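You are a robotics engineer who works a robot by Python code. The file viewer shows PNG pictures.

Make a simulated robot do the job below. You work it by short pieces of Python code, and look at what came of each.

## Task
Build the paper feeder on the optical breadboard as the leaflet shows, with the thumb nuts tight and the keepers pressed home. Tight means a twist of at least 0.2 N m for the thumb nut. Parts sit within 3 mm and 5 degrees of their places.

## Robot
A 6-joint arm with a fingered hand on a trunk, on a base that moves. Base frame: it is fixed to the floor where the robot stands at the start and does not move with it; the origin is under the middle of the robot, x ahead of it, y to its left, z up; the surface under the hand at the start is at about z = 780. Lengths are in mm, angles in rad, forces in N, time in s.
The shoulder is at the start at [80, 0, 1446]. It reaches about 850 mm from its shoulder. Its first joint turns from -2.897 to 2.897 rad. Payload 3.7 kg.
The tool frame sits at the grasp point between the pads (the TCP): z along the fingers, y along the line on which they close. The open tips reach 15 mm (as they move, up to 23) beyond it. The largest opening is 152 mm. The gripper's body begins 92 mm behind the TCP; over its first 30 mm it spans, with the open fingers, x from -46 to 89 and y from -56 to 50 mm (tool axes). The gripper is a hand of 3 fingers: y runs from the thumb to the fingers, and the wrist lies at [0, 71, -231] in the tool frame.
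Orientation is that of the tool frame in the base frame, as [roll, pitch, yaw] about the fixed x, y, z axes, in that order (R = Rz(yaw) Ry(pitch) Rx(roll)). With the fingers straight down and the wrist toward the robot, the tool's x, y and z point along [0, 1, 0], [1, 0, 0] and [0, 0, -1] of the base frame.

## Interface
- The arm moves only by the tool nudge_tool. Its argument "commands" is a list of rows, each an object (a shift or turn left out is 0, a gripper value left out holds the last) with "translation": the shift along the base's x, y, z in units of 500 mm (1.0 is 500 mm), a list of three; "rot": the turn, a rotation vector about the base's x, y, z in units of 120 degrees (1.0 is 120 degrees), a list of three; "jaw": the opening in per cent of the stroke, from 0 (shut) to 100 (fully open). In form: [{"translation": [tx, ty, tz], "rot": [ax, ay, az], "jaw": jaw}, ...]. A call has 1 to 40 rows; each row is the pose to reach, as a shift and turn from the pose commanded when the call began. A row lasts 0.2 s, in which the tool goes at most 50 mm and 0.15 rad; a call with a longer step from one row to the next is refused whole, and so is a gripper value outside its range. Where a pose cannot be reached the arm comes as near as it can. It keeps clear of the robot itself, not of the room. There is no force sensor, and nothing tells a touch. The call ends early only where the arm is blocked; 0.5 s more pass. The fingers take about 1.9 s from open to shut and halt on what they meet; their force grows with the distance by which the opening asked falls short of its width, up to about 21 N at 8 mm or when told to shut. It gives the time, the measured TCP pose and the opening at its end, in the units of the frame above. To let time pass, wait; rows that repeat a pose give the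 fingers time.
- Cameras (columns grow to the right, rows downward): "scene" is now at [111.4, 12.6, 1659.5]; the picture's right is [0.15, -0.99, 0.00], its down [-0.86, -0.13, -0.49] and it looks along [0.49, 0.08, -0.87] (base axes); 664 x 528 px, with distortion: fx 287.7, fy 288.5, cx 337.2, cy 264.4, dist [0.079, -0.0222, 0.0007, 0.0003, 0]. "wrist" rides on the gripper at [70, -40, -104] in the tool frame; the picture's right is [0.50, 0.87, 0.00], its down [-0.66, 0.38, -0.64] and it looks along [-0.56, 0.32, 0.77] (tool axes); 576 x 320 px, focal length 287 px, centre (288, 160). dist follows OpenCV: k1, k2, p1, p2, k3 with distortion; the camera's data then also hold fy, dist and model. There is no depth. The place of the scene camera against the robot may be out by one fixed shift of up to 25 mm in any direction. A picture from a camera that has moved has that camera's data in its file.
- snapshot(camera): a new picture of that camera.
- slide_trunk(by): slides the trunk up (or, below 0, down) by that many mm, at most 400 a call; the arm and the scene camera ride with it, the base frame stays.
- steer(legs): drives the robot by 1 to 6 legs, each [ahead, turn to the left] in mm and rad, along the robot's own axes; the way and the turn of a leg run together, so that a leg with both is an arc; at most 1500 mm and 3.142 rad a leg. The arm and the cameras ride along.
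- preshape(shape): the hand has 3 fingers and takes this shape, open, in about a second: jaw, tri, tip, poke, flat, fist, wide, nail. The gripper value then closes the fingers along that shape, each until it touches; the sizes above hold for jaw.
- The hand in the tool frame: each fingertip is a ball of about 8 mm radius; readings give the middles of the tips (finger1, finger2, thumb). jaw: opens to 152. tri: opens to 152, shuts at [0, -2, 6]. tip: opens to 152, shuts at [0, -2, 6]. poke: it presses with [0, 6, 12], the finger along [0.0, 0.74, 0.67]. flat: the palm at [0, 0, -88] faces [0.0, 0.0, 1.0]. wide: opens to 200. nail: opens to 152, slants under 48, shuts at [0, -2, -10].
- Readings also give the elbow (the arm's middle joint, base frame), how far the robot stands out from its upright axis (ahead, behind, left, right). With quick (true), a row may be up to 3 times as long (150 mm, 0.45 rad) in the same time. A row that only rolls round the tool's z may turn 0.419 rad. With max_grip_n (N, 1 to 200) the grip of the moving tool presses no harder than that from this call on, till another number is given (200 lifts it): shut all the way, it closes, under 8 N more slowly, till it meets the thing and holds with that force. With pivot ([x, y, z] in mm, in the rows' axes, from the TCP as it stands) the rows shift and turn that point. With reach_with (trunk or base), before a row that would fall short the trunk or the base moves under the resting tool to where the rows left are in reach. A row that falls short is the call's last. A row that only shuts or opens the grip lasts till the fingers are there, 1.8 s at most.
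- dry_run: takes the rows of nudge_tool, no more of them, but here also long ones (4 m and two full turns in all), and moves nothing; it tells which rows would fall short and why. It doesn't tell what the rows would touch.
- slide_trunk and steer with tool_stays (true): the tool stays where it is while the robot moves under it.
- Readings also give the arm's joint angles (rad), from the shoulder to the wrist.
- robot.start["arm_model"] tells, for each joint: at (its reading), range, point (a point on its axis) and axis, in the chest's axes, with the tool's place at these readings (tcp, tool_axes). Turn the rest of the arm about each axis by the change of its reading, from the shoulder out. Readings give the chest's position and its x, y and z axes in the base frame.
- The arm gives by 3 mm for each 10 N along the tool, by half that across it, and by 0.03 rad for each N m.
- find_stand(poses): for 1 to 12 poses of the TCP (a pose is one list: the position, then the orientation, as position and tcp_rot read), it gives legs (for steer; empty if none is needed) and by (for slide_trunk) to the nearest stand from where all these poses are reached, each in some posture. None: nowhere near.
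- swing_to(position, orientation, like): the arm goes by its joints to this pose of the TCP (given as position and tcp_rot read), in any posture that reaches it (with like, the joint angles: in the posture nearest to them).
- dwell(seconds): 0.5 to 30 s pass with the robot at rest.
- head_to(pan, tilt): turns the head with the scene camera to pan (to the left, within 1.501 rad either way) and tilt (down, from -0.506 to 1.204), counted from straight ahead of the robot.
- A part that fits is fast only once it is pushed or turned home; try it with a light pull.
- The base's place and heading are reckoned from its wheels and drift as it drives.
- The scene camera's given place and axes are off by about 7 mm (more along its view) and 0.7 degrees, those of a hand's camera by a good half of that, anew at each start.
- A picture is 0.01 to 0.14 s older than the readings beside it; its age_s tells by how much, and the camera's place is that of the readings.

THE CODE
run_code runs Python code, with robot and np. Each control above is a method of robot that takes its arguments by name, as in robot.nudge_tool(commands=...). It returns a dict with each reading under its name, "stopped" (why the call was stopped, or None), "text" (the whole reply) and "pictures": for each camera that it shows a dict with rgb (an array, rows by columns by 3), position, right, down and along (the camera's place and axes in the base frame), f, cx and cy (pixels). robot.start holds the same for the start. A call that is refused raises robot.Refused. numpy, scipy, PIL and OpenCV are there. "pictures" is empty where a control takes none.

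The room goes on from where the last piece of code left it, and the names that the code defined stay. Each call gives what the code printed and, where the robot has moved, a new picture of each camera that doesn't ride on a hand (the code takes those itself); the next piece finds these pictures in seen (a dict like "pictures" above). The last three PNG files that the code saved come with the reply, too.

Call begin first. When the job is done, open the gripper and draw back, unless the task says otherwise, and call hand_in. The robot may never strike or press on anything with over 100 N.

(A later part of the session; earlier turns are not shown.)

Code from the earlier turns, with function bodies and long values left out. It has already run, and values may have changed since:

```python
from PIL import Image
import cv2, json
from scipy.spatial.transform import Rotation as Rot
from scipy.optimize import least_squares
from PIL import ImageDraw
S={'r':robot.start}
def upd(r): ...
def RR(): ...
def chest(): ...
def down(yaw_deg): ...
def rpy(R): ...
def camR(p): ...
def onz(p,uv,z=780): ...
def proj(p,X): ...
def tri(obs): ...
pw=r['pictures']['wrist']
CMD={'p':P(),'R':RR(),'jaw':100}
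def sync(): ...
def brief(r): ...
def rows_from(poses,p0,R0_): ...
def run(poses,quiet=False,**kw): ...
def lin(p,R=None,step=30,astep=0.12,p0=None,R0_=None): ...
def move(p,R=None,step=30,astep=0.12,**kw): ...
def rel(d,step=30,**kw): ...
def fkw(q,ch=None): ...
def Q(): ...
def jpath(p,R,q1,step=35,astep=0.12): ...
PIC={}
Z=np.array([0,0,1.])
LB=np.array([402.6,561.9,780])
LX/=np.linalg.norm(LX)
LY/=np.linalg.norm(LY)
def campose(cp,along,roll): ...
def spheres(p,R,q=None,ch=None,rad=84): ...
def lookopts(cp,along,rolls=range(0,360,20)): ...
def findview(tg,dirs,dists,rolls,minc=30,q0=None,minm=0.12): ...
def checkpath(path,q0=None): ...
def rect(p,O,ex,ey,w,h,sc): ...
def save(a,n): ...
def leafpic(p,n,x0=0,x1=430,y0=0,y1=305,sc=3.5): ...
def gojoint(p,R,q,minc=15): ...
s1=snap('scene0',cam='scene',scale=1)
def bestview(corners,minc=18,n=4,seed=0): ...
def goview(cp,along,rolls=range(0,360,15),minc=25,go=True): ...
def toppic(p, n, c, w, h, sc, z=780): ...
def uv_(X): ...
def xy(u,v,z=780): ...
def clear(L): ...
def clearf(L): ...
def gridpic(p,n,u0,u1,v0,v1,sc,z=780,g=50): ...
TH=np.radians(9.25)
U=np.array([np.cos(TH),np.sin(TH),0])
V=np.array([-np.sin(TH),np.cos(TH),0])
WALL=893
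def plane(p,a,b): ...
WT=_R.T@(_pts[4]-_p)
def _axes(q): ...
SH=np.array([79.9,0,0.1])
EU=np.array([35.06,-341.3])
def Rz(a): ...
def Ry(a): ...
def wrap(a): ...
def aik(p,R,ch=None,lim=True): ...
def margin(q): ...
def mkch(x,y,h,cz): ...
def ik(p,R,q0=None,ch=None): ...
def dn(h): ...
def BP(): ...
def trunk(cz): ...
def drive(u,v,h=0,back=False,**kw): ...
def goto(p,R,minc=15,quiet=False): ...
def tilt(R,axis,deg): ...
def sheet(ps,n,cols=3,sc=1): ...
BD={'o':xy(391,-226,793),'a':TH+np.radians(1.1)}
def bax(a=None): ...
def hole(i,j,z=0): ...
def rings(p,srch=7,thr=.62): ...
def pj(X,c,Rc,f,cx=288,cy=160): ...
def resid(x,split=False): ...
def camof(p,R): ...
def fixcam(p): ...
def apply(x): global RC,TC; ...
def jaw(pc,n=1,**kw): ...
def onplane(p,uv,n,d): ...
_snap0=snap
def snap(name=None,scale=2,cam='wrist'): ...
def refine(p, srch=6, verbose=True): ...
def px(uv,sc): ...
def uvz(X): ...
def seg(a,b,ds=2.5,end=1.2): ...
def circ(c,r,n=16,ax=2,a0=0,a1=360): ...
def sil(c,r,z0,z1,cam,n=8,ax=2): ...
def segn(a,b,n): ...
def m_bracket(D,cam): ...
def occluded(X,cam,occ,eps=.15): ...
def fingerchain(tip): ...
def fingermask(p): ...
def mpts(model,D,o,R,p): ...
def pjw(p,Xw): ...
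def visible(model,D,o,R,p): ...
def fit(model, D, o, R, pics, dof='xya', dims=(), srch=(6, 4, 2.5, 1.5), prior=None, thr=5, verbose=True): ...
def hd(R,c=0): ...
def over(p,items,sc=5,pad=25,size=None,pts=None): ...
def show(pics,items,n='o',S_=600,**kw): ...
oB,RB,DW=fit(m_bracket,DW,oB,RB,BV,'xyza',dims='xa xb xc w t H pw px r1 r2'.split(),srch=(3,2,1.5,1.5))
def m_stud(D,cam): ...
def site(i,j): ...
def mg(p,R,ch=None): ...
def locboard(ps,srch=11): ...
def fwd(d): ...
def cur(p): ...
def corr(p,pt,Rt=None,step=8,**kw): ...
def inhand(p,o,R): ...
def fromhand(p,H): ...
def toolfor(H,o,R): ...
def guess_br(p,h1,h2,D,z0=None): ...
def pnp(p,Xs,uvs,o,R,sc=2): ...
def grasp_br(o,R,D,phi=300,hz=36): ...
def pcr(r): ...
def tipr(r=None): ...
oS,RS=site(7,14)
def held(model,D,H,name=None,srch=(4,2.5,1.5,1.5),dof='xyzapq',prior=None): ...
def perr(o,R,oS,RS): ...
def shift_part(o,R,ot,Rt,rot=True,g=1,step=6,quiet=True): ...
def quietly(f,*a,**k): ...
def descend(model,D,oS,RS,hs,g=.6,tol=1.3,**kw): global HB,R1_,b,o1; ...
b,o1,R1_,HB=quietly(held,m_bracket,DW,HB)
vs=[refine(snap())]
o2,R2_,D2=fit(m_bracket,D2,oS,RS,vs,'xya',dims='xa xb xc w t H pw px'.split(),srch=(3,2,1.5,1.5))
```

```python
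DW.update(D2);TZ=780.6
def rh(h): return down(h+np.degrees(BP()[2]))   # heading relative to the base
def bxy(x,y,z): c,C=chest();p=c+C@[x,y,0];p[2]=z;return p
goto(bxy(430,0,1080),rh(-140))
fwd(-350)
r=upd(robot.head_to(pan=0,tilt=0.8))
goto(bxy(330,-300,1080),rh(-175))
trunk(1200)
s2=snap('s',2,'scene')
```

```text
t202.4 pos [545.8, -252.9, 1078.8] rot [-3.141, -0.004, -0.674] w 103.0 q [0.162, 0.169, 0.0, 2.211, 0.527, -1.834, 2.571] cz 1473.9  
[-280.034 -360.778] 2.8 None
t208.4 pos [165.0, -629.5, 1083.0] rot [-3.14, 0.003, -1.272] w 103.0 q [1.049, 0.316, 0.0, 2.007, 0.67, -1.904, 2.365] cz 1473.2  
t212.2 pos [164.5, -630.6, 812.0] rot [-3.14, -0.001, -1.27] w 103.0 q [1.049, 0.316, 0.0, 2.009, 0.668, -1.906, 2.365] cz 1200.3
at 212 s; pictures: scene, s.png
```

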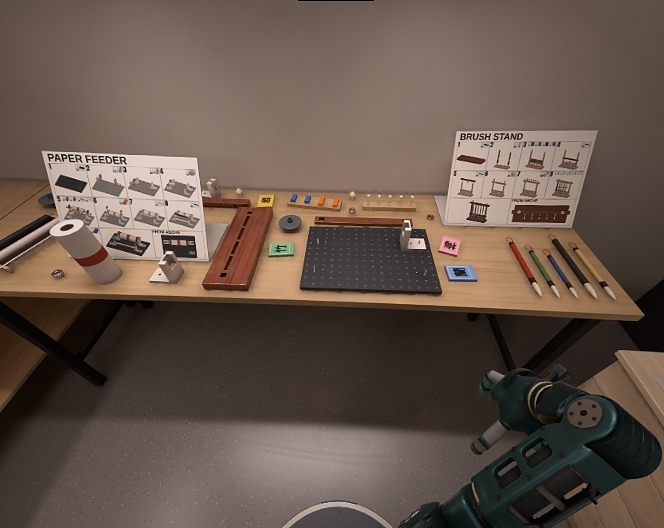

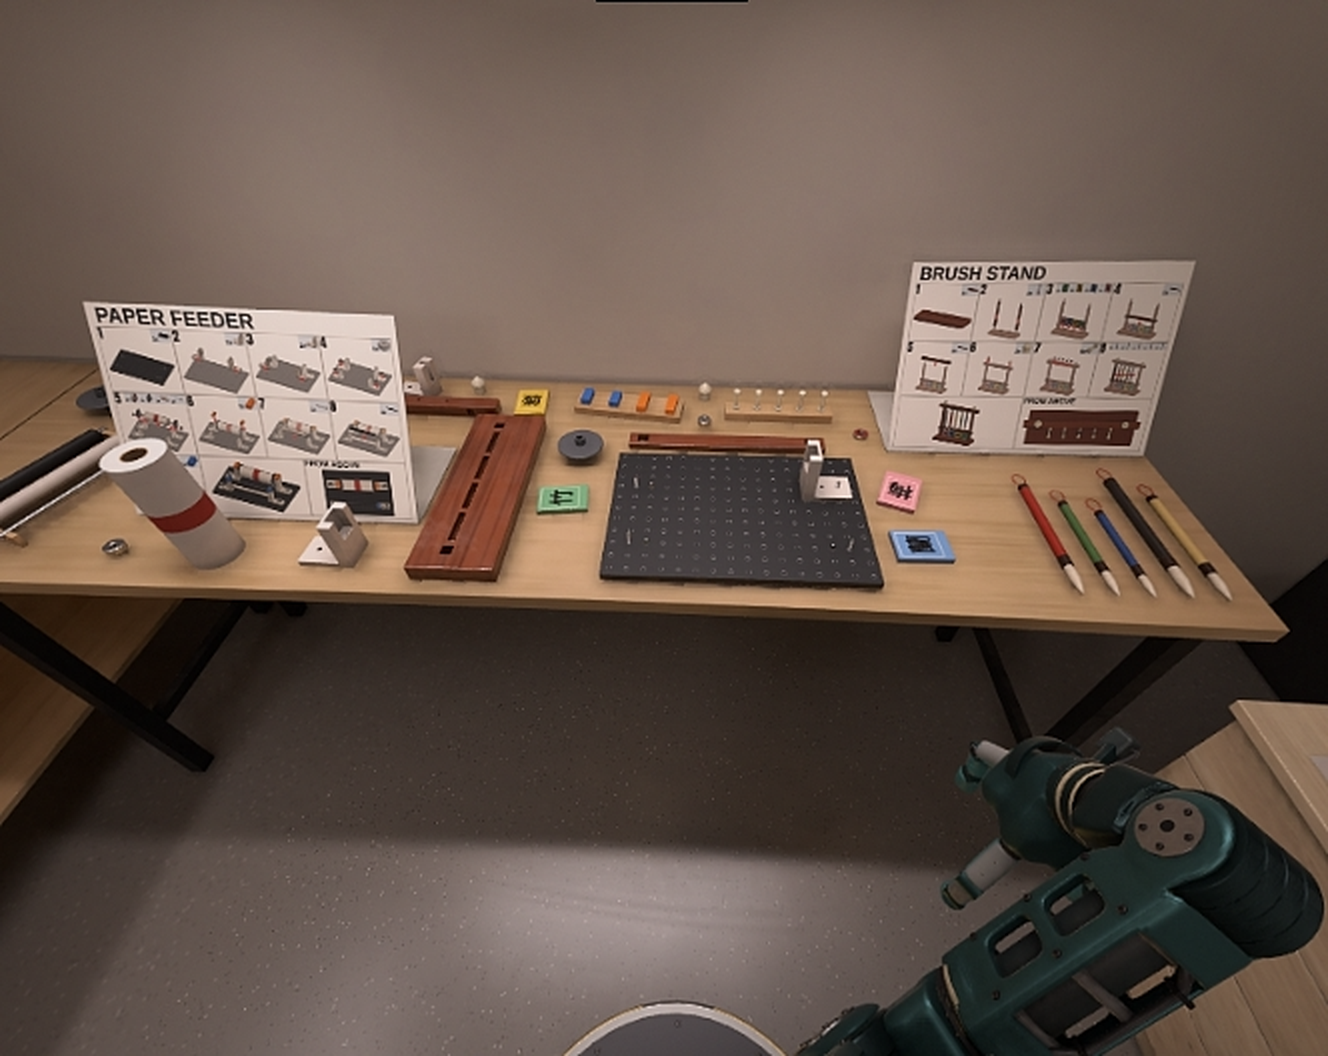

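```python
for n,uv,z in[('lfoot',(100,385),0),('lfoot2',(107,381),0),('lback',(150,307),0),('rback',(470,320),0),('cabtop',(617,351),900),('cabtop',(617,351),800),('shelf',(0,412),100),('shelf',(0,412),200)]: print(n,uv_(onz(s2,uv,z)))
for z in(200,250,300): print('basefront',z,onz(s2,(338,501),z)[:2]-BP()[:2])
trunk(1475);r=upd(robot.head_to(pan=0,tilt=1.0))
goto(bxy(430,0,1080),rh(-140))
o2=xy(418,195,TZ);R2_=Rz(TH+np.radians(90))
def chuv(u,v,h,cz=1475): p=xy(u,v);return mkch(p[0],p[1],TH+np.radians(h),cz)
for phi in(0,60,240,300):
    pg,Rg=grasp_br(o2,R2_,DW,phi,34);ps,Rs=grasp_br(*site(7,1),DW,phi,34)
    print(phi,round(hd(Rg,1)))
    for st in[(70,-100,0),(110,-100,0),(150,-100,0),(150,-150,20),(150,-150,90),(200,-200,90)]:
        ch=chuv(*st);print('   ',st,[mg(pg+Z*h,Rg,ch) for h in(0,80)],[mg(ps+Z*h,Rs,ch) for h in(0,80)])
```

```text
lfoot [391.867 808.186]
lfoot2 [411.166 787.324]
lback [843.925 805.119]
rback [  838.574 -1078.67 ]
cabtop [ 168.897 -885.228]
cabtop [ 227.443 -983.202]
shelf [ 235.939 1062.673]
shelf [207.361 956.668]
basefront 200 [257.266  49.579]
basefront 250 [252.167  48.596]
basefront 300 [247.069  47.612]
t216.0 pos [165.4, -630.5, 1084.9] rot [3.141, 0.001, -1.27] w 103.0 q [1.047, 0.318, 0.0, 2.007, 0.668, -1.908, 2.367] cz 1473.3  
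t219.6 pos [201.4, -312.8, 1080.9] rot [3.14, 0.0, -0.666] w 103.0 q [0.148, 0.173, 0.0, 2.218, 0.522, -1.841, 2.583] cz 1473.2  
0 0
    (70, -100, 0) [0.25, -0.11] [-9, -9]
    (110, -100, 0) [0.19, -0.12] [-9, -0.06]
    (150, -100, 0) [0.17, -0.11] [0.27, -0.17]
    (150, -150, 20) [0.22, -0.08] [0.22, -0.2]
    (150, -150, 90) [0.17, -0.16] [-9, -9]
    (200, -200, 90) [0.23, -0.08] [-9, -0.13]
60 60
    (70, -100, 0) [-9, -0.16] [-9, 0.42]
    (110, -100, 0) [0.16, -0.24] [0.31, 0.33]
    (150, -100, 0) [0.06, -0.29] [0.56, 0.28]
    (150, -150, 20) [0.13, -0.26] [0.52, 0.24]
    (150, -150, 90) [0.22, -0.2] [-9, 0.5]
    (200, -200, 90) [0.21, -0.23] [0.59, 0.27]
240 -120
    (70, -100, 0) [0.38, 0.26] [-9, 0.4]
    (110, -100, 0) [0.23, 0.15] [0.59, 0.3]
    (150, -100, 0) [0.05, 0.0] [0.48, 0.22]
    (150, -150, 20) [-0.01, -0.04] [0.49, 0.24]
    (150, -150, 90) [0.49, 0.35] [-9, 0.41]
    (200, -200, 90) [0.11, 0.06] [0.55, 0.28]
300 -60
    (70, -100, 0) [0.65, 0.39] [-9, -9]
    (110, -100, 0) [0.65, 0.4] [-9, 0.08]
    (150, -100, 0) [0.67, 0.43] [-9, -0.11]
    (150, -150, 20) [0.71, 0.47] [-9, -0.12]
    (150, -150, 90) [0.58, 0.33] [-9, -9]
    (200, -200, 90) [0.69, 0.44] [-9, -0.03]
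at 220 s; pictures: scene
```

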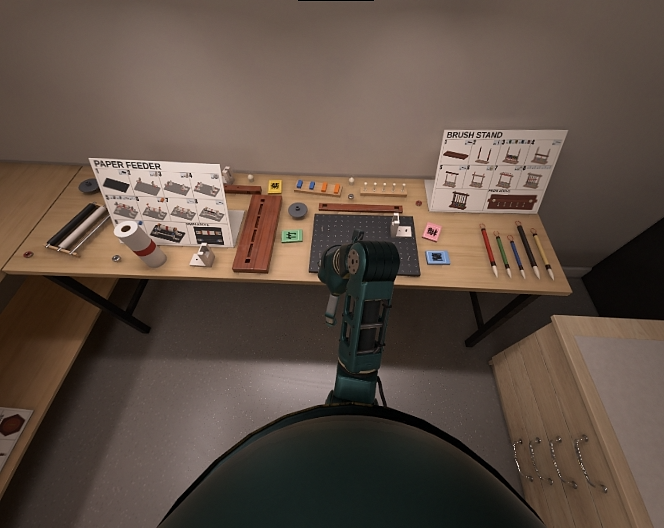

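```python
GR={'r':None}
def spheres(p,R,q=None,ch=None,rad=None):
    if rad is None: rad=GR['r'] or 8+.76*CMD['jaw']
    L=[]
    for ang in(30,150,270):
        c=fingerchain(np.array([rad*np.cos(np.radians(ang)),rad*np.sin(np.radians(ang)),6]))
        L+=[(c[0][0],9),c[1],((c[1][0]+c[2][0])/2,12),c[2],(c[2][0]*.67+c[3][0]*.33,15),(c[2][0]*.33+c[3][0]*.67,17)]
    L+=[(np.array([0,0,-120.]),50),(np.array([73,-42,-112.]),24),(np.array([0,15,-170.]),50),(np.array([0,71,-231.]),58)]
    L=[(p+R@a,b) for a,b in L]
    if q is not None:
        c,C=ch if ch is not None else chest();M=C@Rz(-q[0])
        el=c+C@SH+M@Ry(-q[1])@[EU[0],0,EU[1]];wr=p+R@WT;sh=c+C@SH
        for t in np.linspace(0,1,7): L.append((el+(wr-el)*t,58))
        for t in np.linspace(0.4,1,4): L.append((sh+(el-sh)*t,70))
    return L
# boxes in the table frame (u0,u1,v0,v1,ztop), moved by the drift estimate DR
BOX={'plank':(365,745,-70,72,808),'board':(380,660,-617,-212,799),'wR':(550,606,-538,-515,883),'brushleaf':(695,900,-1130,-690,1045),'pins':(785,825,-620,-400,850),'knob1':(835,870,-380,-345,825),'knob2':(835,868,85,120,825),'strut':(560,665,160,440,960)}
CYL={'roll':(408,340,36,962)}
DR=np.zeros(2)
def clear(L):
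    C=np.array([c for c,_ in L]);rd=np.array([r for _,r in L],float);C=C-U*DR[0]-V*DR[1];u=C@U;v=C@V;z=C[:,2];o={}
    d=C-LB;x=np.clip(d@LX,0,430);y=np.clip(d@LY,0,302);o['leaf']=(np.linalg.norm(d-x[:,None]*LX-y[:,None]*LY,axis=1)-rd).min()
    o['table']=(z-TZ-rd).min();o['wall']=(WALL-u-rd).min()
    for k,(u0,u1,v0,v1,zt) in BOX.items(): o[k]=(np.sqrt(np.maximum(0,np.maximum(u0-u,u-u1))**2+np.maximum(0,np.maximum(v0-v,v-v1))**2+np.maximum(0,z-zt)**2)-rd).min()
    for k,(u0,v0,r,zt) in CYL.items(): o[k]=(np.hypot(np.maximum(0,np.hypot(u-u0,v-v0)-r),np.maximum(0,z-zt))-rd).min()
    return {k:round(float(x)) for k,x in o.items()}
def clearf(L): return min(clear(L).values())
_cp0=checkpath
def checkpath(path,q0=None):
    q=Q() if q0 is None else q0;out={};me=0
    for pz in path:
        qn,e=ik(pz[0],pz[1],q);me=max(me,e,100*(np.abs(qn-q).max()>.9));q=qn
        for k,v in clear(spheres(pz[0],pz[1],q)).items(): out[k]=min(out.get(k,1e9),v)
    m=min(out.values());return {k:v for k,v in out.items() if v<max(60,m+1)},round(float(me),1),q
drive(115,-115,0)
goto(xy(470,-300,950),dn(-110));a=snap('w');locboard([a]);gridpic(a,'m',330,700,-640,-180,2,798.5)
```

```text
legs [[0.0, 0.51], [465.25, 0.0], [0.0, -0.56]] base uv [ 110.831 -117.645] h 1.6 
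no ik 14.128264255367808
board shift [ 0.8 12.6  0.1] 0.88 rings [26] med 0.04
at 225 s; pictures: scene, w.png, m.png
```

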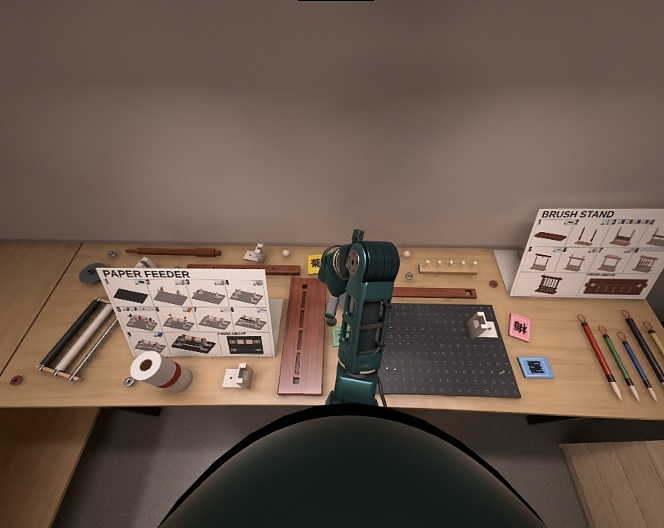

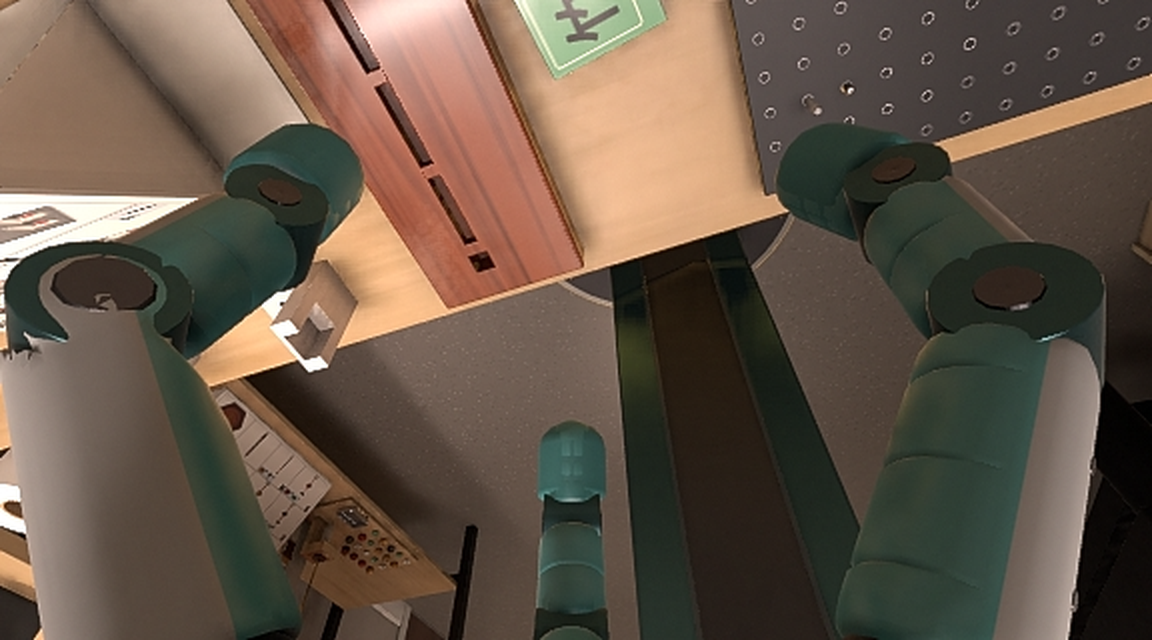

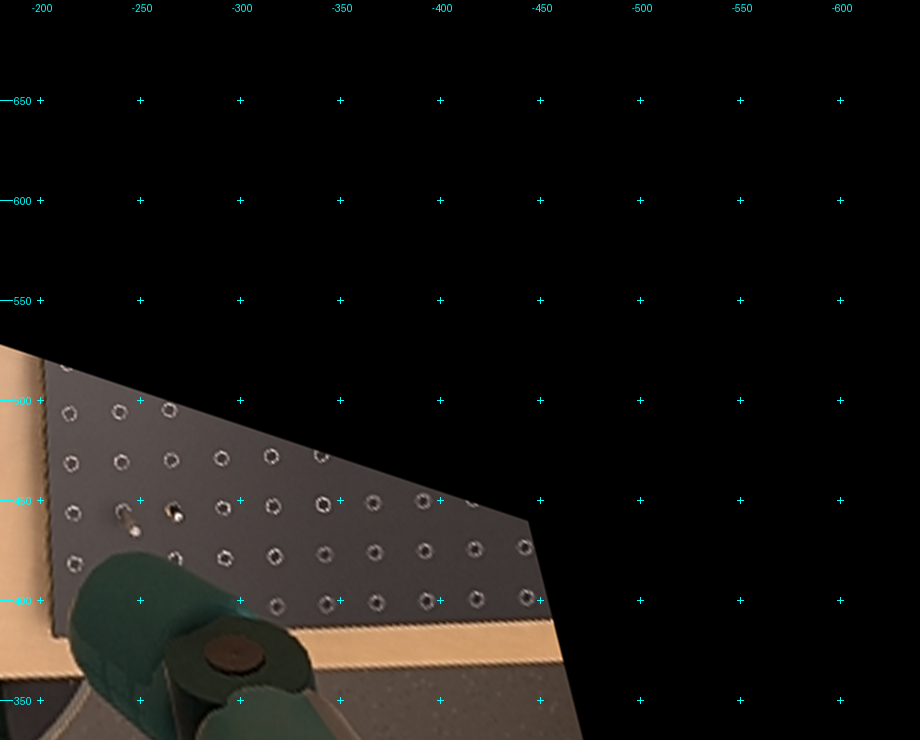

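```python
BDnow=dict(BD)
for k in('a1','a3','b1'): fixcam(PIC[k])
p0=dict(pw);p0['tp']=np.array(robot.start['position']);p0['tR']=Rot.from_euler('xyz',robot.start['tcp_rot']).as_matrix();p0['tips']=np.array(robot.start['fingertips']);fixcam(p0)
h21=onz(PIC['b1'],px((759,118),2),798.5);print(uvz(h21))
BD['a']=TH;BD['o']=h21-U*50+V*25
locboard([PIC['b1'],p0],10);print(uvz(BD['o']),np.degrees(BD['a']-TH))
BDmap=dict(BD)
# landmarks in the start frame
Lm=[(hole(-.5,-.5),(410.5,329)),(hole(-.5,15.5),(551,330.3)),(hole(10.5,15.5),(520.8,250.5)),(hole(10.5,-.5),(401.3,250.8))]
a1,a3=PIC['a1'],PIC['a3']
Lm+=[(onz(a1,px((333,371),2),789),(75.5,319)),(onz(a1,px((668,131),2),800),(133,224.3)),(onz(a1,px((654,583),2),782),(183,298)),(onz(a3,px((833,415),2),788),(346.5,215.3)),(onz(a1,px((240,381),2),780.6),(47,341.5))]
for X,uv in Lm: print(uvz(X).round(1),(proj(s1,X)[0]-uv).round(1))
im=Image.fromarray(s1['rgb']).crop((30,190,600,350)).resize((1995,560),Image.BICUBIC);d=ImageDraw.Draw(im)
for X,uv in Lm: x,y=(np.array(uv)+.5-[30,190])*3.5;d.line([x-6,y,x+6,y],fill=(0,255,0));d.line([x,y-6,x,y+6],fill=(0,255,0))
im.save('s.png')
```

```text
[ 447.48  -254.738  798.5  ]
board shift [1.5 2.3 0.1] 0.56 rings [27, 103] med 0.05
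[ 397.16  -228.701  798.604] 0.5570510062853785
[ 384.5 -216.3  798.6] [-4.9 -4.1]
[ 388.4 -616.3  798.6] [-9.6 -6. ]
[ 663.4 -613.6  798.6] [-9.5 -3.8]
[ 659.5 -213.6  798.6] [-6.4 -2.1]
[415.5 789.2 789. ] [-4.2  2. ]
[756.1 733.4 800. ] [-4.   2.6]
[482.4 496.5 782. ] [-2.9  1.3]
[819.3 -26.5 788. ] [-5.2 -0. ]
[352.5 844.5 780.6] [-3.8  2. ]
at 225 s; pictures: s.png
```

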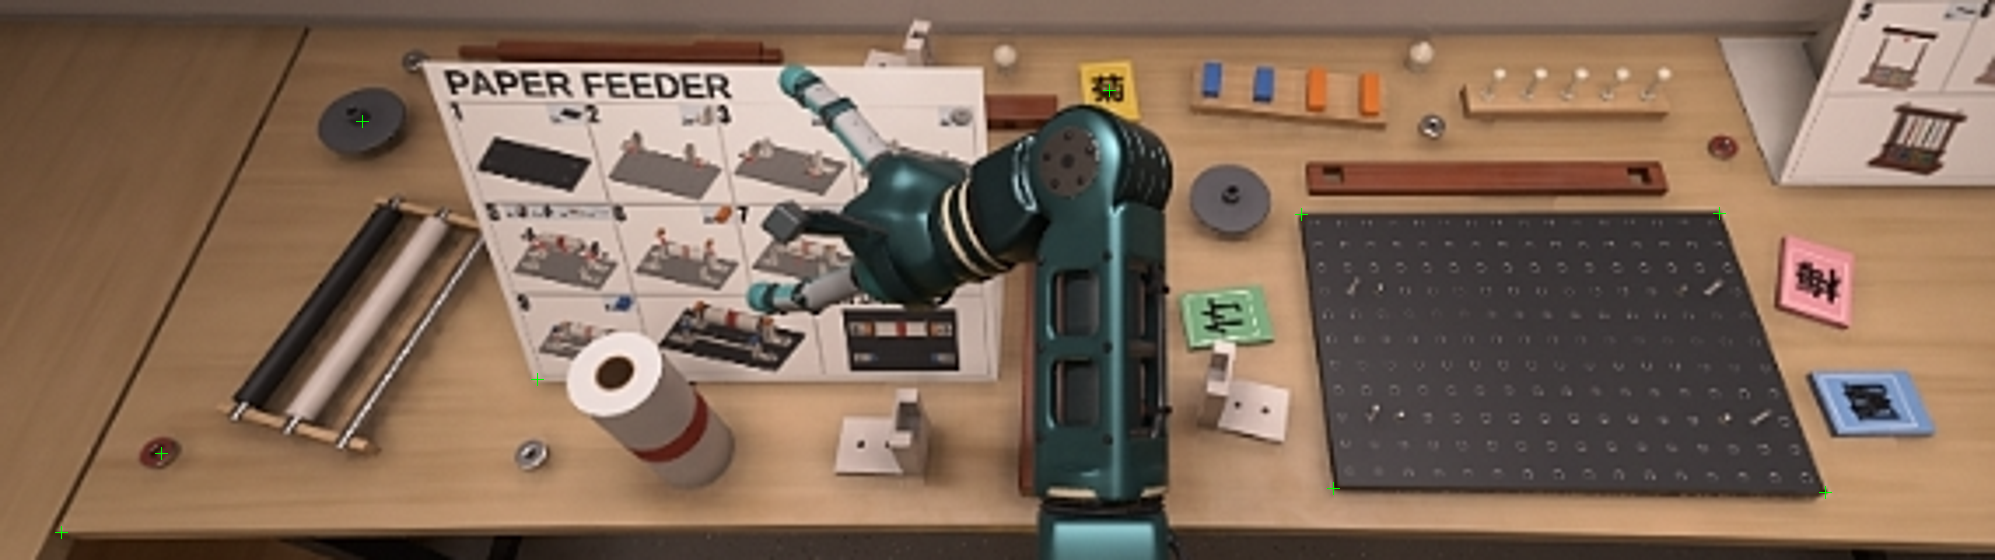

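```python
def scorr(p,e):
    q=dict(p);R=camR(p);R=Rot.from_matrix(R).as_matrix();R2=R@Rot.from_rotvec(e[3:]).as_matrix()
    q.update(position=p['position']+R@e[:3],right=R2[:,0],down=R2[:,1],along=R2[:,2],cx=p['cx']-.5,cy=p['cy']-.5);return q
s=least_squares(lambda e:np.r_[np.concatenate([proj(scorr(s1,e),X)[0]-uv for X,uv in Lm])/.5,e[:3]/20,e[3:]/.02],np.zeros(6),x_scale='jac');SE=s.x;print(SE,(s.fun[:-6]*.5).round(1))
G={'a':0.,'t':np.zeros(3)}
RAW={'r':S['r']}
def tomap(r):
    r=dict(r);A=Rz(G['a']);t=G['t']
    r['position']=list((A@r['position']+t).round(1));r['tcp_rot']=list(np.round(rpy(A@Rot.from_euler('xyz',r['tcp_rot']).as_matrix()),4))
    r['chest position']=list(A@r['chest position']+t);r['chest axes']=(A@np.array(r['chest axes']).T).T
    b=r['robot x, y, heading'];r['robot x, y, heading']=list((A@[b[0],b[1],0]+t)[:2])+[b[2]+G['a']];return r
def upd(r):
    if 'position' in r: RAW['r']=r;r=tomap(r);S['r']=r
    return r
def brief(r): print('t%.0f'%r['time_s'],'uvz',uvz(r['position']).round(1),'h',round(hd(RR(),1),1),'w',r['width'],'m',round(margin(Q()),2),'cz',round(r['chest position'][2]),'STOP:' if r['stopped'] else '',r['stopped'] or '')
def rows_from(poses,p0,R0_):
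    rows=[];A=Rz(-G['a'])
    for pz in poses:
        row={'translation':[float(x) for x in A@(np.array(pz[0])-p0)/500],'rot':[float(x) for x in A@Rot.from_matrix(pz[1]@R0_.T).as_rotvec()/np.radians(120)]}
        if len(pz)>2 and pz[2] is not None: row['jaw']=float(pz[2])
        rows.append(row)
    return rows
def snap(name=None,scale=2,cam='wrist'):
    p=_snap0(name,scale,cam)
    if cam=='wrist': return fixcam(p)
    A=Rz(G['a'])
    for k in('right','down','along'): p[k]=A@p[k]
    p['position']=A@p['position']+G['t'];p.update(scorr(p,SE));return p
def regmap(da,dt,pics=()):
    # new map coords = Rz(da) old + dt
    A=Rz(da);G['a']+=da;G['t']=A@G['t']+dt;S['r']=tomap(RAW['r']);CMD['p']=A@CMD['p']+dt;CMD['R']=A@CMD['R']
    for p in pics:
        for k in('position','tp','rp'):
            if k in p: p[k]=A@p[k]+dt
        for k in('right','down','along','tR','rR'):
            if k in p: p[k]=A@p[k]
def board2map(pics=()):
    da=BDmap['a']-BD['a'];dt=BDmap['o']-Rz(da)@BD['o'];dt[2]=0;regmap(da,dt,pics);BD.update(BDmap)
BD.update(BDnow);board2map();print(G)
S1=scorr(s1,SE)
sift=cv2.SIFT_create(contrastThreshold=.015)
def feats(p):
    u0,u1,v0,v1,sc=330,900,-1150,1000,.6
    a=rect(p,xy(u1,v1,790),-V,-U,v1-v0,u1-u0,sc);g=cv2.cvtColor(a,cv2.COLOR_RGB2GRAY)
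    m=cv2.erode((g>0).astype('u1'),np.ones((9,9),'u1'));k,d=sift.detectAndCompute(g,m)
    return np.array([xy(u1-x.pt[1]/sc,v1-x.pt[0]/sc)[:2] for x in k]),d
KEY=[feats(S1),feats(scorr(robot.start['pictures']['scene'],SE))]
def locscene(apply=True,maxd=70,key=False):
    p=snap(cam='scene');X,d=feats(p);A=[];B=[]
    for Xk,dk in KEY:
        for m in cv2.BFMatcher().knnMatch(d,dk,k=2):
            if m[0].distance<.85*m[1].distance and np.linalg.norm(X[m[0].queryIdx]-Xk[m[0].trainIdx])<maxd: A.append(X[m[0].queryIdx]);B.append(Xk[m[0].trainIdx])
    A=np.array(A);B=np.array(B);rg=np.random.default_rng(0);best=None
    def se2(a,b):
        ca,cb=a.mean(0),b.mean(0);H=(a-ca).T@(b-cb);th=np.arctan2(H[0,1]-H[1,0],H[0,0]+H[1,1]);return th,cb-Rz(th)[:2,:2]@ca
    for _ in range(800):
        i=rg.choice(len(A),2,replace=False)
        if np.linalg.norm(A[i[0]]-A[i[1]])<120: continue
        th,t=se2(A[i],B[i]);inl=np.linalg.norm(A@Rz(th)[:2,:2].T+t-B,axis=1)<3.5
        if abs(th)<.08 and(best is None or inl.sum()>best.sum()): best=inl
    th,t=se2(A[best],B[best]);c=xy(550,uv_(BP())[1])[:2]
    print('loc: inl',best.sum(),'/',len(A),'vspan',(A[best]@V[:2]).min().round(),(A[best]@V[:2]).max().round(),'shift',uv_(Rz(th)[:2,:2]@c+t-c).round(1),'turn',round(np.degrees(th),2))
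    if apply and best.sum()>=8: regmap(th,np.r_[t,0],[p])
    if key: KEY.append(feats(p))
    return p
sp=locscene(False)
gridpic(S1,'m1',320,920,-760,100,2,790);gridpic(PIC['a3'],'m2',560,920,0,800,2.2,790);gridpic(PIC['a1'],'m3',330,900,420,880,1.8,790)
```

```text
[ -5.342 -15.771  14.302  -0.01   -0.013  -0.015] [ 0.4 -0.1 -0.1  0.6 -0.1 -0.5 -0.4 -0.5 -0.5 -0.1  0.2  0.3  0.4  0.7  0.1  0.   0.  -0.4]
{'a': np.float64(-0.0263380179970876), 't': array([9.598, 1.385, 0.   ])}
loc: inl 323 / 1313 vspan -1071.0 835.0 shift [-1.7 -1.2] turn -0.03
at 225 s; pictures: m1.png, m2.png, m3.png
```

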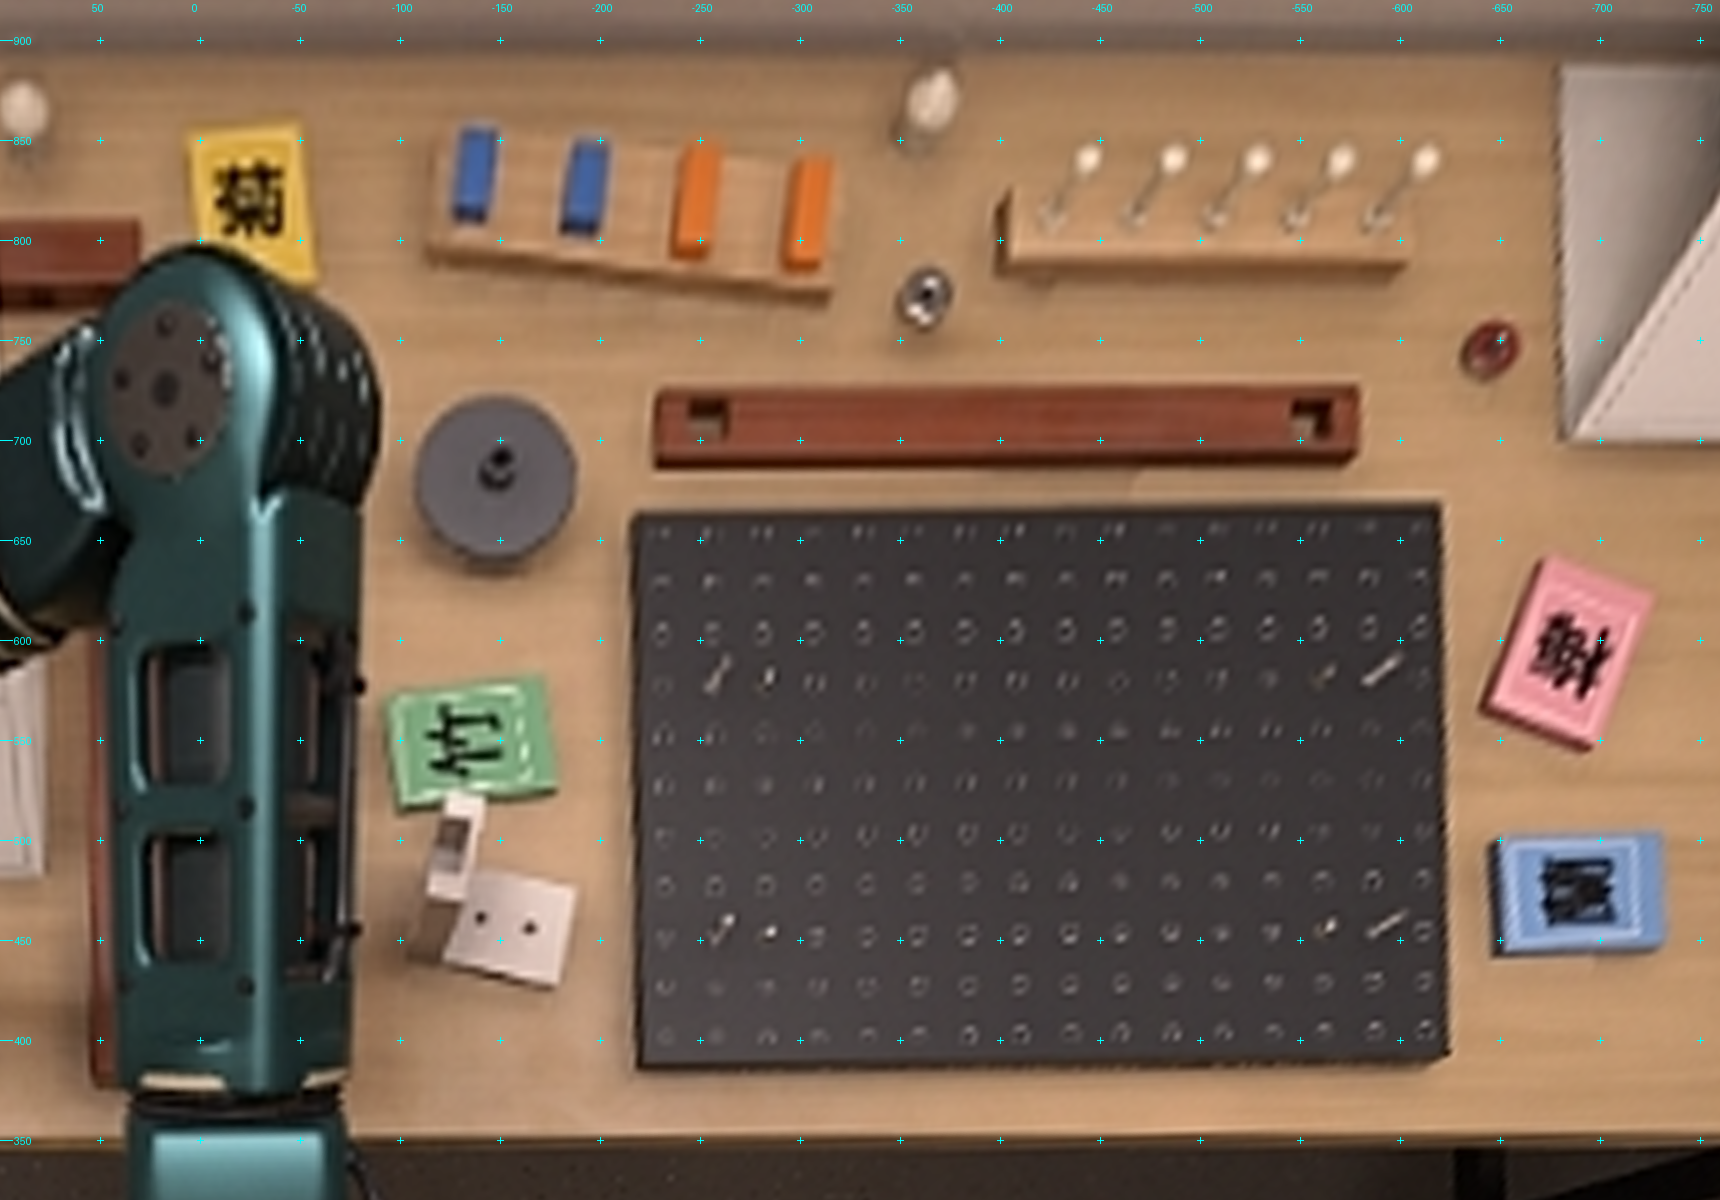

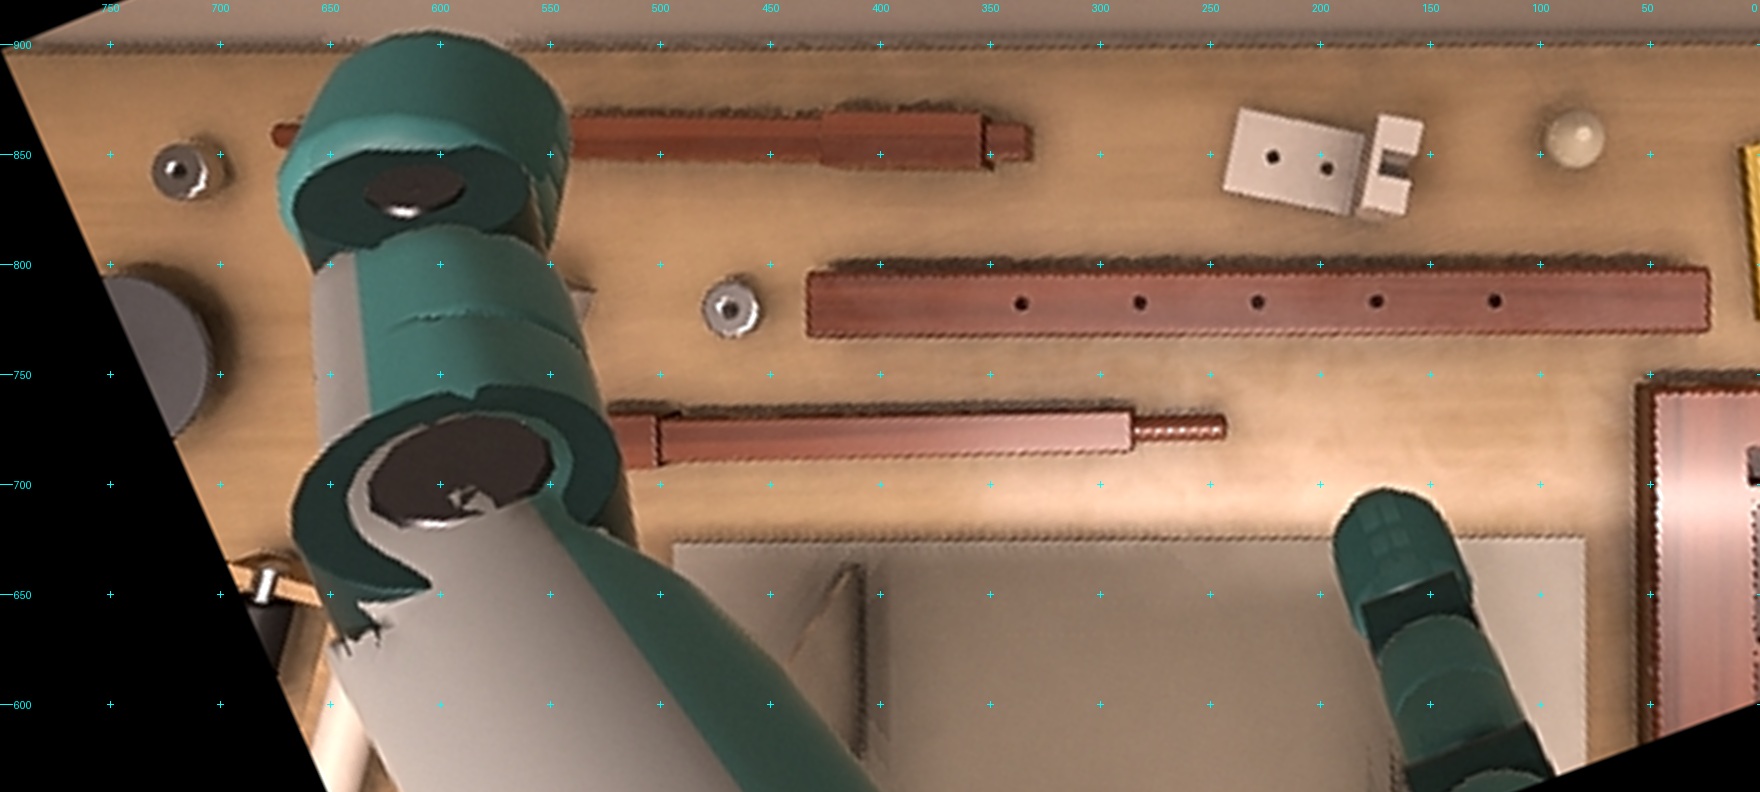

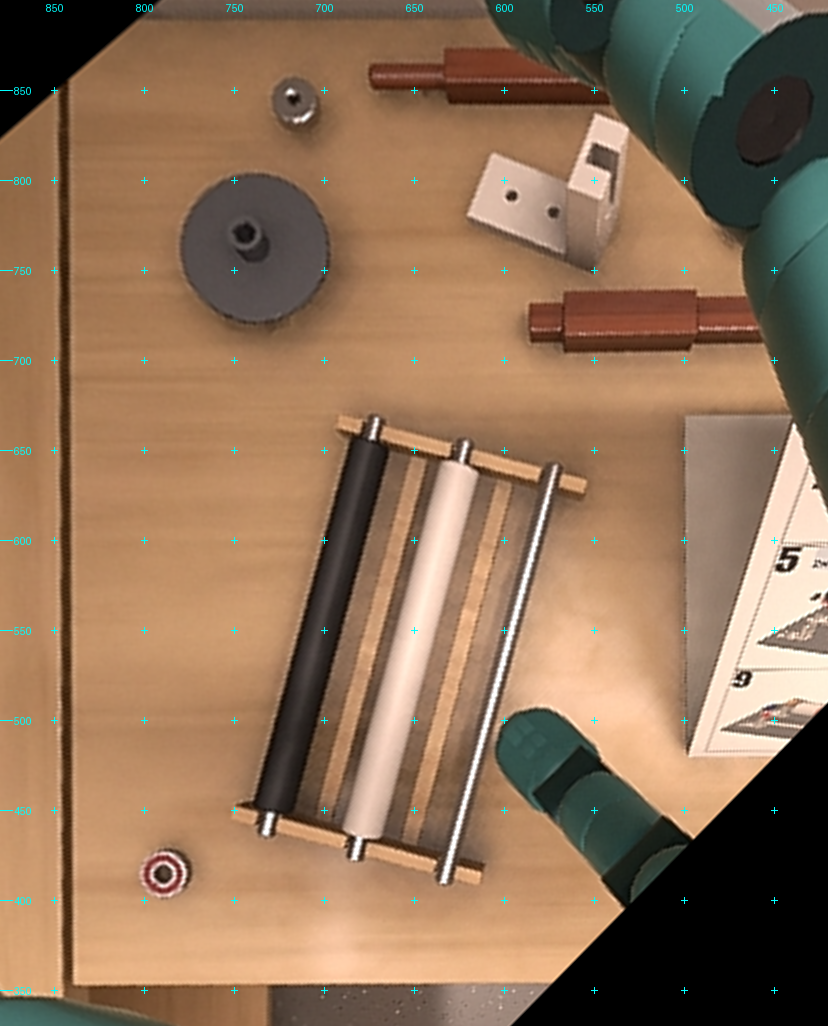

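```python
for nm,a_,b_ in[('tl',(151,207.5),(95.5,267)),('tr',(310.5,209),(265.5,269.5)),('roll',(205.3,296.5),(145.5,366.5))]:
    X,e=tri([(S1,a_),(sp,b_)]);print(nm,uvz(X).round(0),e)
print(uvz(onz(S1,(314.5,298.3),782)),uvz(onz(S1,(225.5,318.5),781)))
LB=xy(482,500,781);LX=-V.copy();LY=U*np.sin(np.radians(31))+Z*np.cos(np.radians(31));LN=np.cross(LX,LY);print(uvz(LB+LY*302))
WALL=897
BOX.update({'plank':(375,745,-80,56,808),'board':(384,664,-617,-213,799),'wR':(550,602,-540,-518,883),'brushleaf':(695,900,-1130,-675,1045),'pins':(785,825,-605,-398,850),'knob1':(830,865,-372,-340,825),'knob2':(840,872,68,100,825),'strut':(560,668,160,415,930),'barA':(768,800,20,435,812),'barB':(705,740,240,590,802),'barC':(842,872,330,675,802),'barD':(688,722,-575,-225,800)})
o2,R2_=guess_br(S1,(275.6,316.5),(283.5,316.6),DW);R2_=Rz(TH+np.pi/2);print(uvz(o2))
pg,Rg=grasp_br(o2,R2_,DW,240,34);print(uvz(pg))
jaw(40);print(checkpath(lin(pg,Rg,p0=pg+Z*85,R0_=Rg)))
goto(xy(420,-50,960),dn(-110));goto(pg+Z*85,Rg);b=snap('w')
oB,RB,_=fit(m_bracket,DW,o2,R2_,[b],'xya',srch=(12,8,5,3,1.5));show([b],[(m_bracket,DW,oB,RB)])
```

```text
tl [ 637.  501. 1043.] [array([-0.8, -0.7]), array([0.8, 0.6])]
tr [ 640.   79. 1040.] [array([-0., -0.]), array([0., 0.])]
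roll [414. 339. 967.] [array([0., 0.]), array([-0., -0.])]
[485.34   79.136 782.   ] [417.515 351.86  781.   ]
[ 637.541  500.    1039.865]
hole dist 24.44885898875322
[421.037 195.92  780.6  ]
[407.819 147.353 820.6  ]
({'leaf': 45, 'table': 25, 'plank': 40, 'strut': 45}, 100.0, array([-0.869, -0.037,  0.   ,  1.433,  0.174, -0.713,  2.873]))
t229 uvz [420.6 -52.7 959.1] h -109.8 w 61.1 m 0.39 cz 1474  
t230 uvz [408.  146.6 907.1] h -120.0 w 61.3 m 0.06 cz 1474  
fit n [188] med 0.16 uvz [420.73 197.23 780.6 ] yaw 88.42 zax [0. 0. 1.] {}
at 230 s; pictures: scene, w.png, o.png
```

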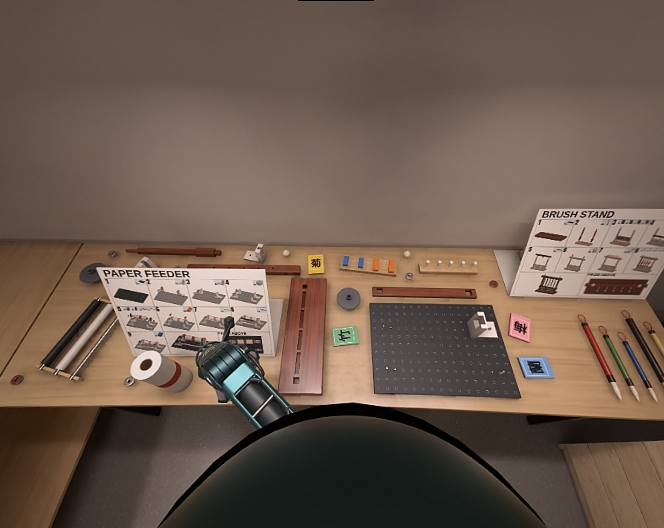

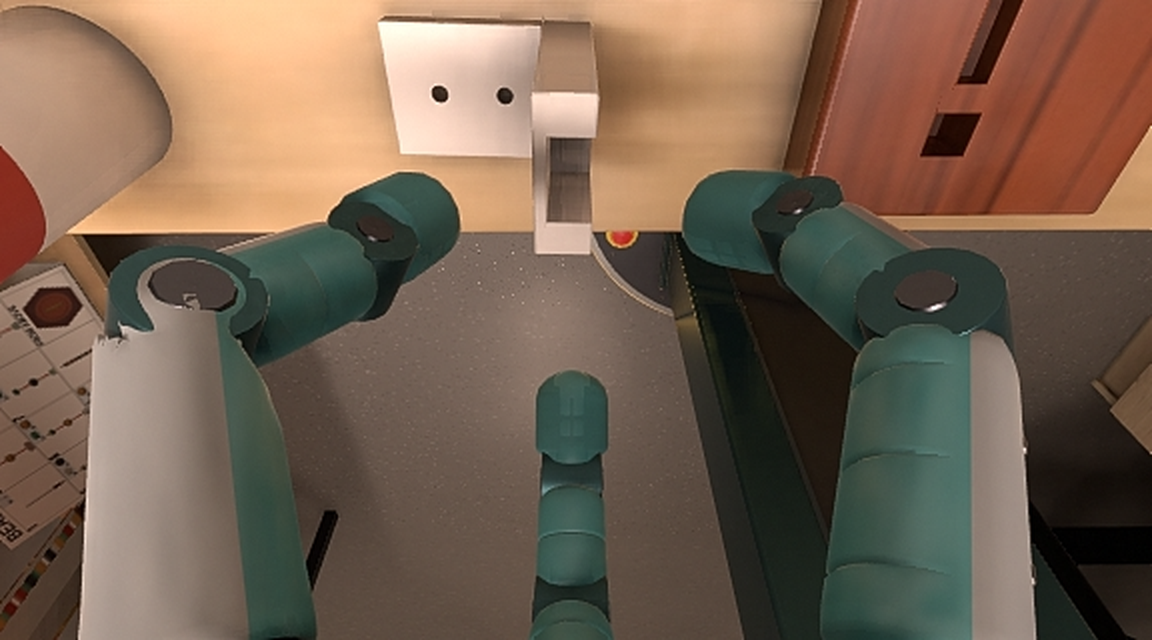

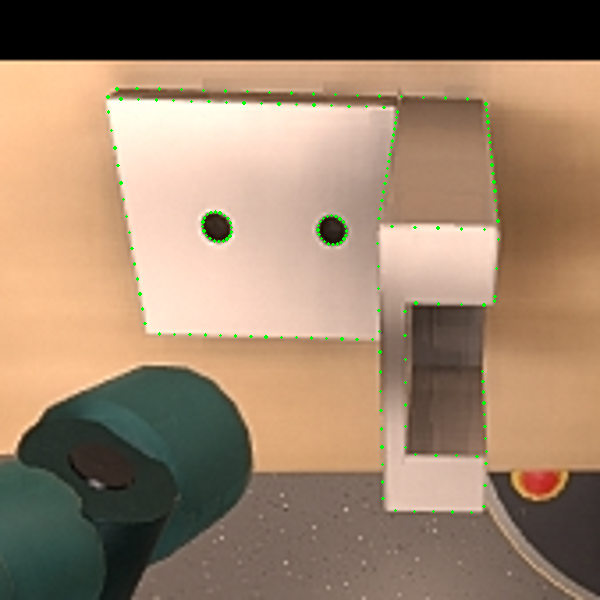

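```python
def pick_br(D,phi,hz=34,rs=(22,18,14)):
    global oB,RB,b,o1,R1_,HB
    pg,Rg=grasp_br(oB,RB,D,phi,hz)
    c,e,_=checkpath(lin(pg+Z*70,Rg)+lin(pg,Rg,p0=pg+Z*70,R0_=Rg));print(c,e)
    if e>0 or min(c.values())<3: return False
    jaw(32);move(pg+Z*70,Rg,quiet=True);move(pg,Rg,15,quiet=True)
    b=snap();oB,RB,_=fit(m_bracket,D,oB,RB,[b],'xya',srch=(5,3,1.5));pg,Rg=grasp_br(oB,RB,D,phi,hz)
    print('err',(pg-cur(b)[0]).round(1));corr(b,pg,Rg)
    for r_ in rs: jaw(pcr(r_),2);print(tipr())
    b=snap('w');o1,R1_,_=fit(m_bracket,D,oB,RB,[b],'xyzapq',srch=(5,3,1.5,1.5));HB=inhand(b,o1,R1_)
    show([b],[(m_bracket,D,o1,R1_)]);return True
if pick_br(DW,240): rel([0,0,10],5);rel([0,0,65],20)
```

```text
{'leaf': 47, 'table': 25, 'plank': 41, 'strut': 47} 0.0
fit n [135] med 0.19 uvz [421.27 197.57 780.6 ] yaw 88.5 zax [0. 0. 1.] {}
err [-0.5 -0.2  0.7]
t234 uvz [405.6 147.7 819.1] h -121.5 w 47.8 m 0.07 cz 1474  
[[22.0, 6.1], [23.2, 6.5], [22.8, 7.2]]
[[15.5, 3.8], [15.3, 4.5], [17.1, 4.7]]
[[15.5, 3.8], [14.4, 3.4], [17.1, 4.7]]
fit n [168] med 0.14 uvz [420.97 195.49 780.34] yaw 88.73 zax [0.028 0.006 1.   ] {}
t238 uvz [406.9 148.1 829.7] h -121.5 w 24.0 m 0.06 cz 1474  
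t239 uvz [404.6 148.6 896. ] h -121.5 w 24.2 m 0.02 cz 1474
at 239 s; pictures: scene, w.png, o.png
```

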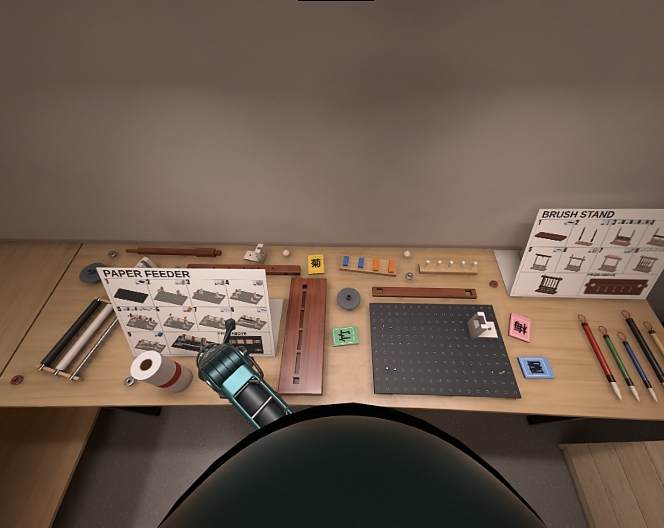

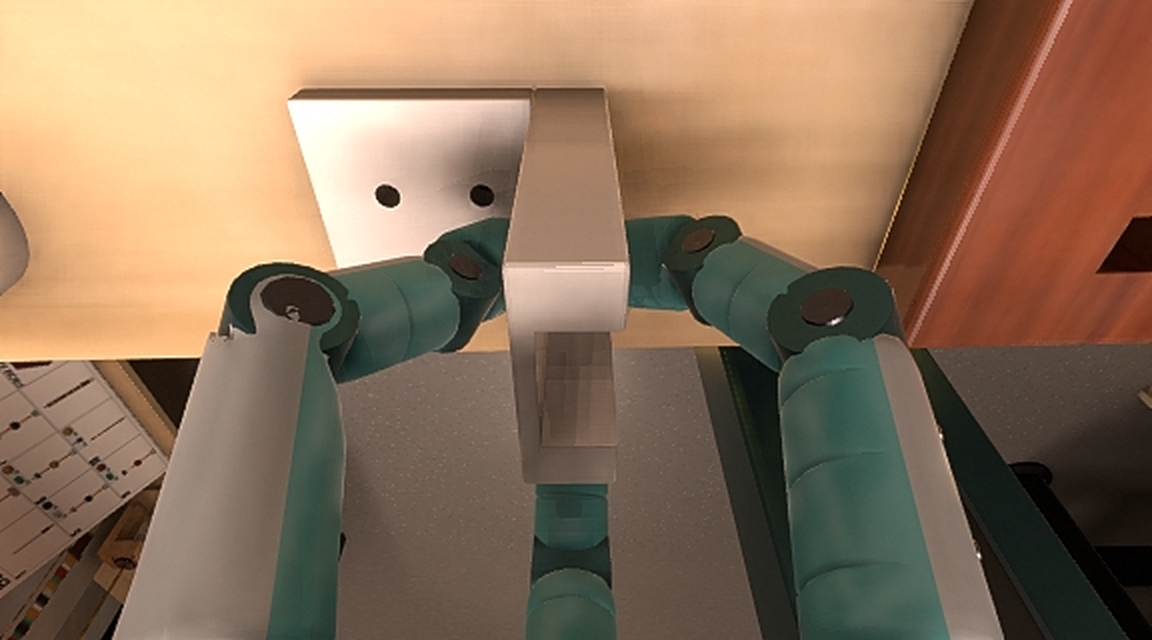

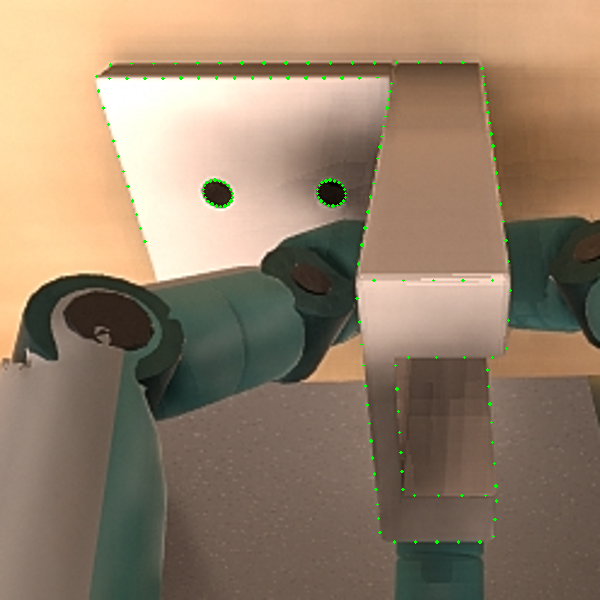

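```python
def align_br(D,ij):
    global b,o1,R1_,HB,oS,RS
    oS,RS=site(*ij)
    b,o1,R1_,HB=held(m_bracket,D,HB);perr(o1,R1_,oS,RS)
    for k in range(3):
        shift_part(o1,R1_,oS+Z*25,RS,g=1 if k==0 else .7)
        b,o1,R1_,HB=quietly(held,m_bracket,D,HB,srch=(2,1.5));perr(o1,R1_,oS,RS)
oS,RS=site(7,1);pt,Rt=toolfor(HB,oS+Z*34,RS)
path=lin(xy(420,-50,CMD['p'][2]));path+=lin(pt+Z*15,Rt,p0=path[-1][0]);print(checkpath(path))
run(path);move(pt,Rt)
align_br(DW,(7,1))
show([b],[(m_bracket,DW,o1,R1_)],pts=[hole(7,0),hole(9,0),hole(10,3)])
```

```text
({'board': 71}, 0.0, array([ 0.64 ,  0.32 ,  0.   ,  1.212,  0.706, -1.606,  1.441]))
t243 uvz [ 557.5 -302.1  883.6] h -119.8 w 23.6 m 0.41 cz 1474  
t244 uvz [ 557.8 -301.1  869.5] h -119.8 w 23.8 m 0.46 cz 1474  
rings 65 corr [-1.41 -0.06 -0.2 ] [-0.3 -1.6 -0.2]
fit n [164] med 0.17 uvz [ 572.36 -253.23  830.38] yaw 90.36 zax [-0.011  0.019  1.   ] {}
  err u,v,z [-0.04 -1.23 31.78] rot deg [-0.45  1.21 -0.19]
  err u,v,z [ 1.45 -0.02 26.33] rot deg [-0.21 -0.05  0.17]
  err u,v,z [ 0.11  0.4  25.65] rot deg [-0.39 -0.14  0.16]
  err u,v,z [ 1.    0.31 24.82] rot deg [-0.71  0.02  0.12]
at 246 s; pictures: scene, o.png
```

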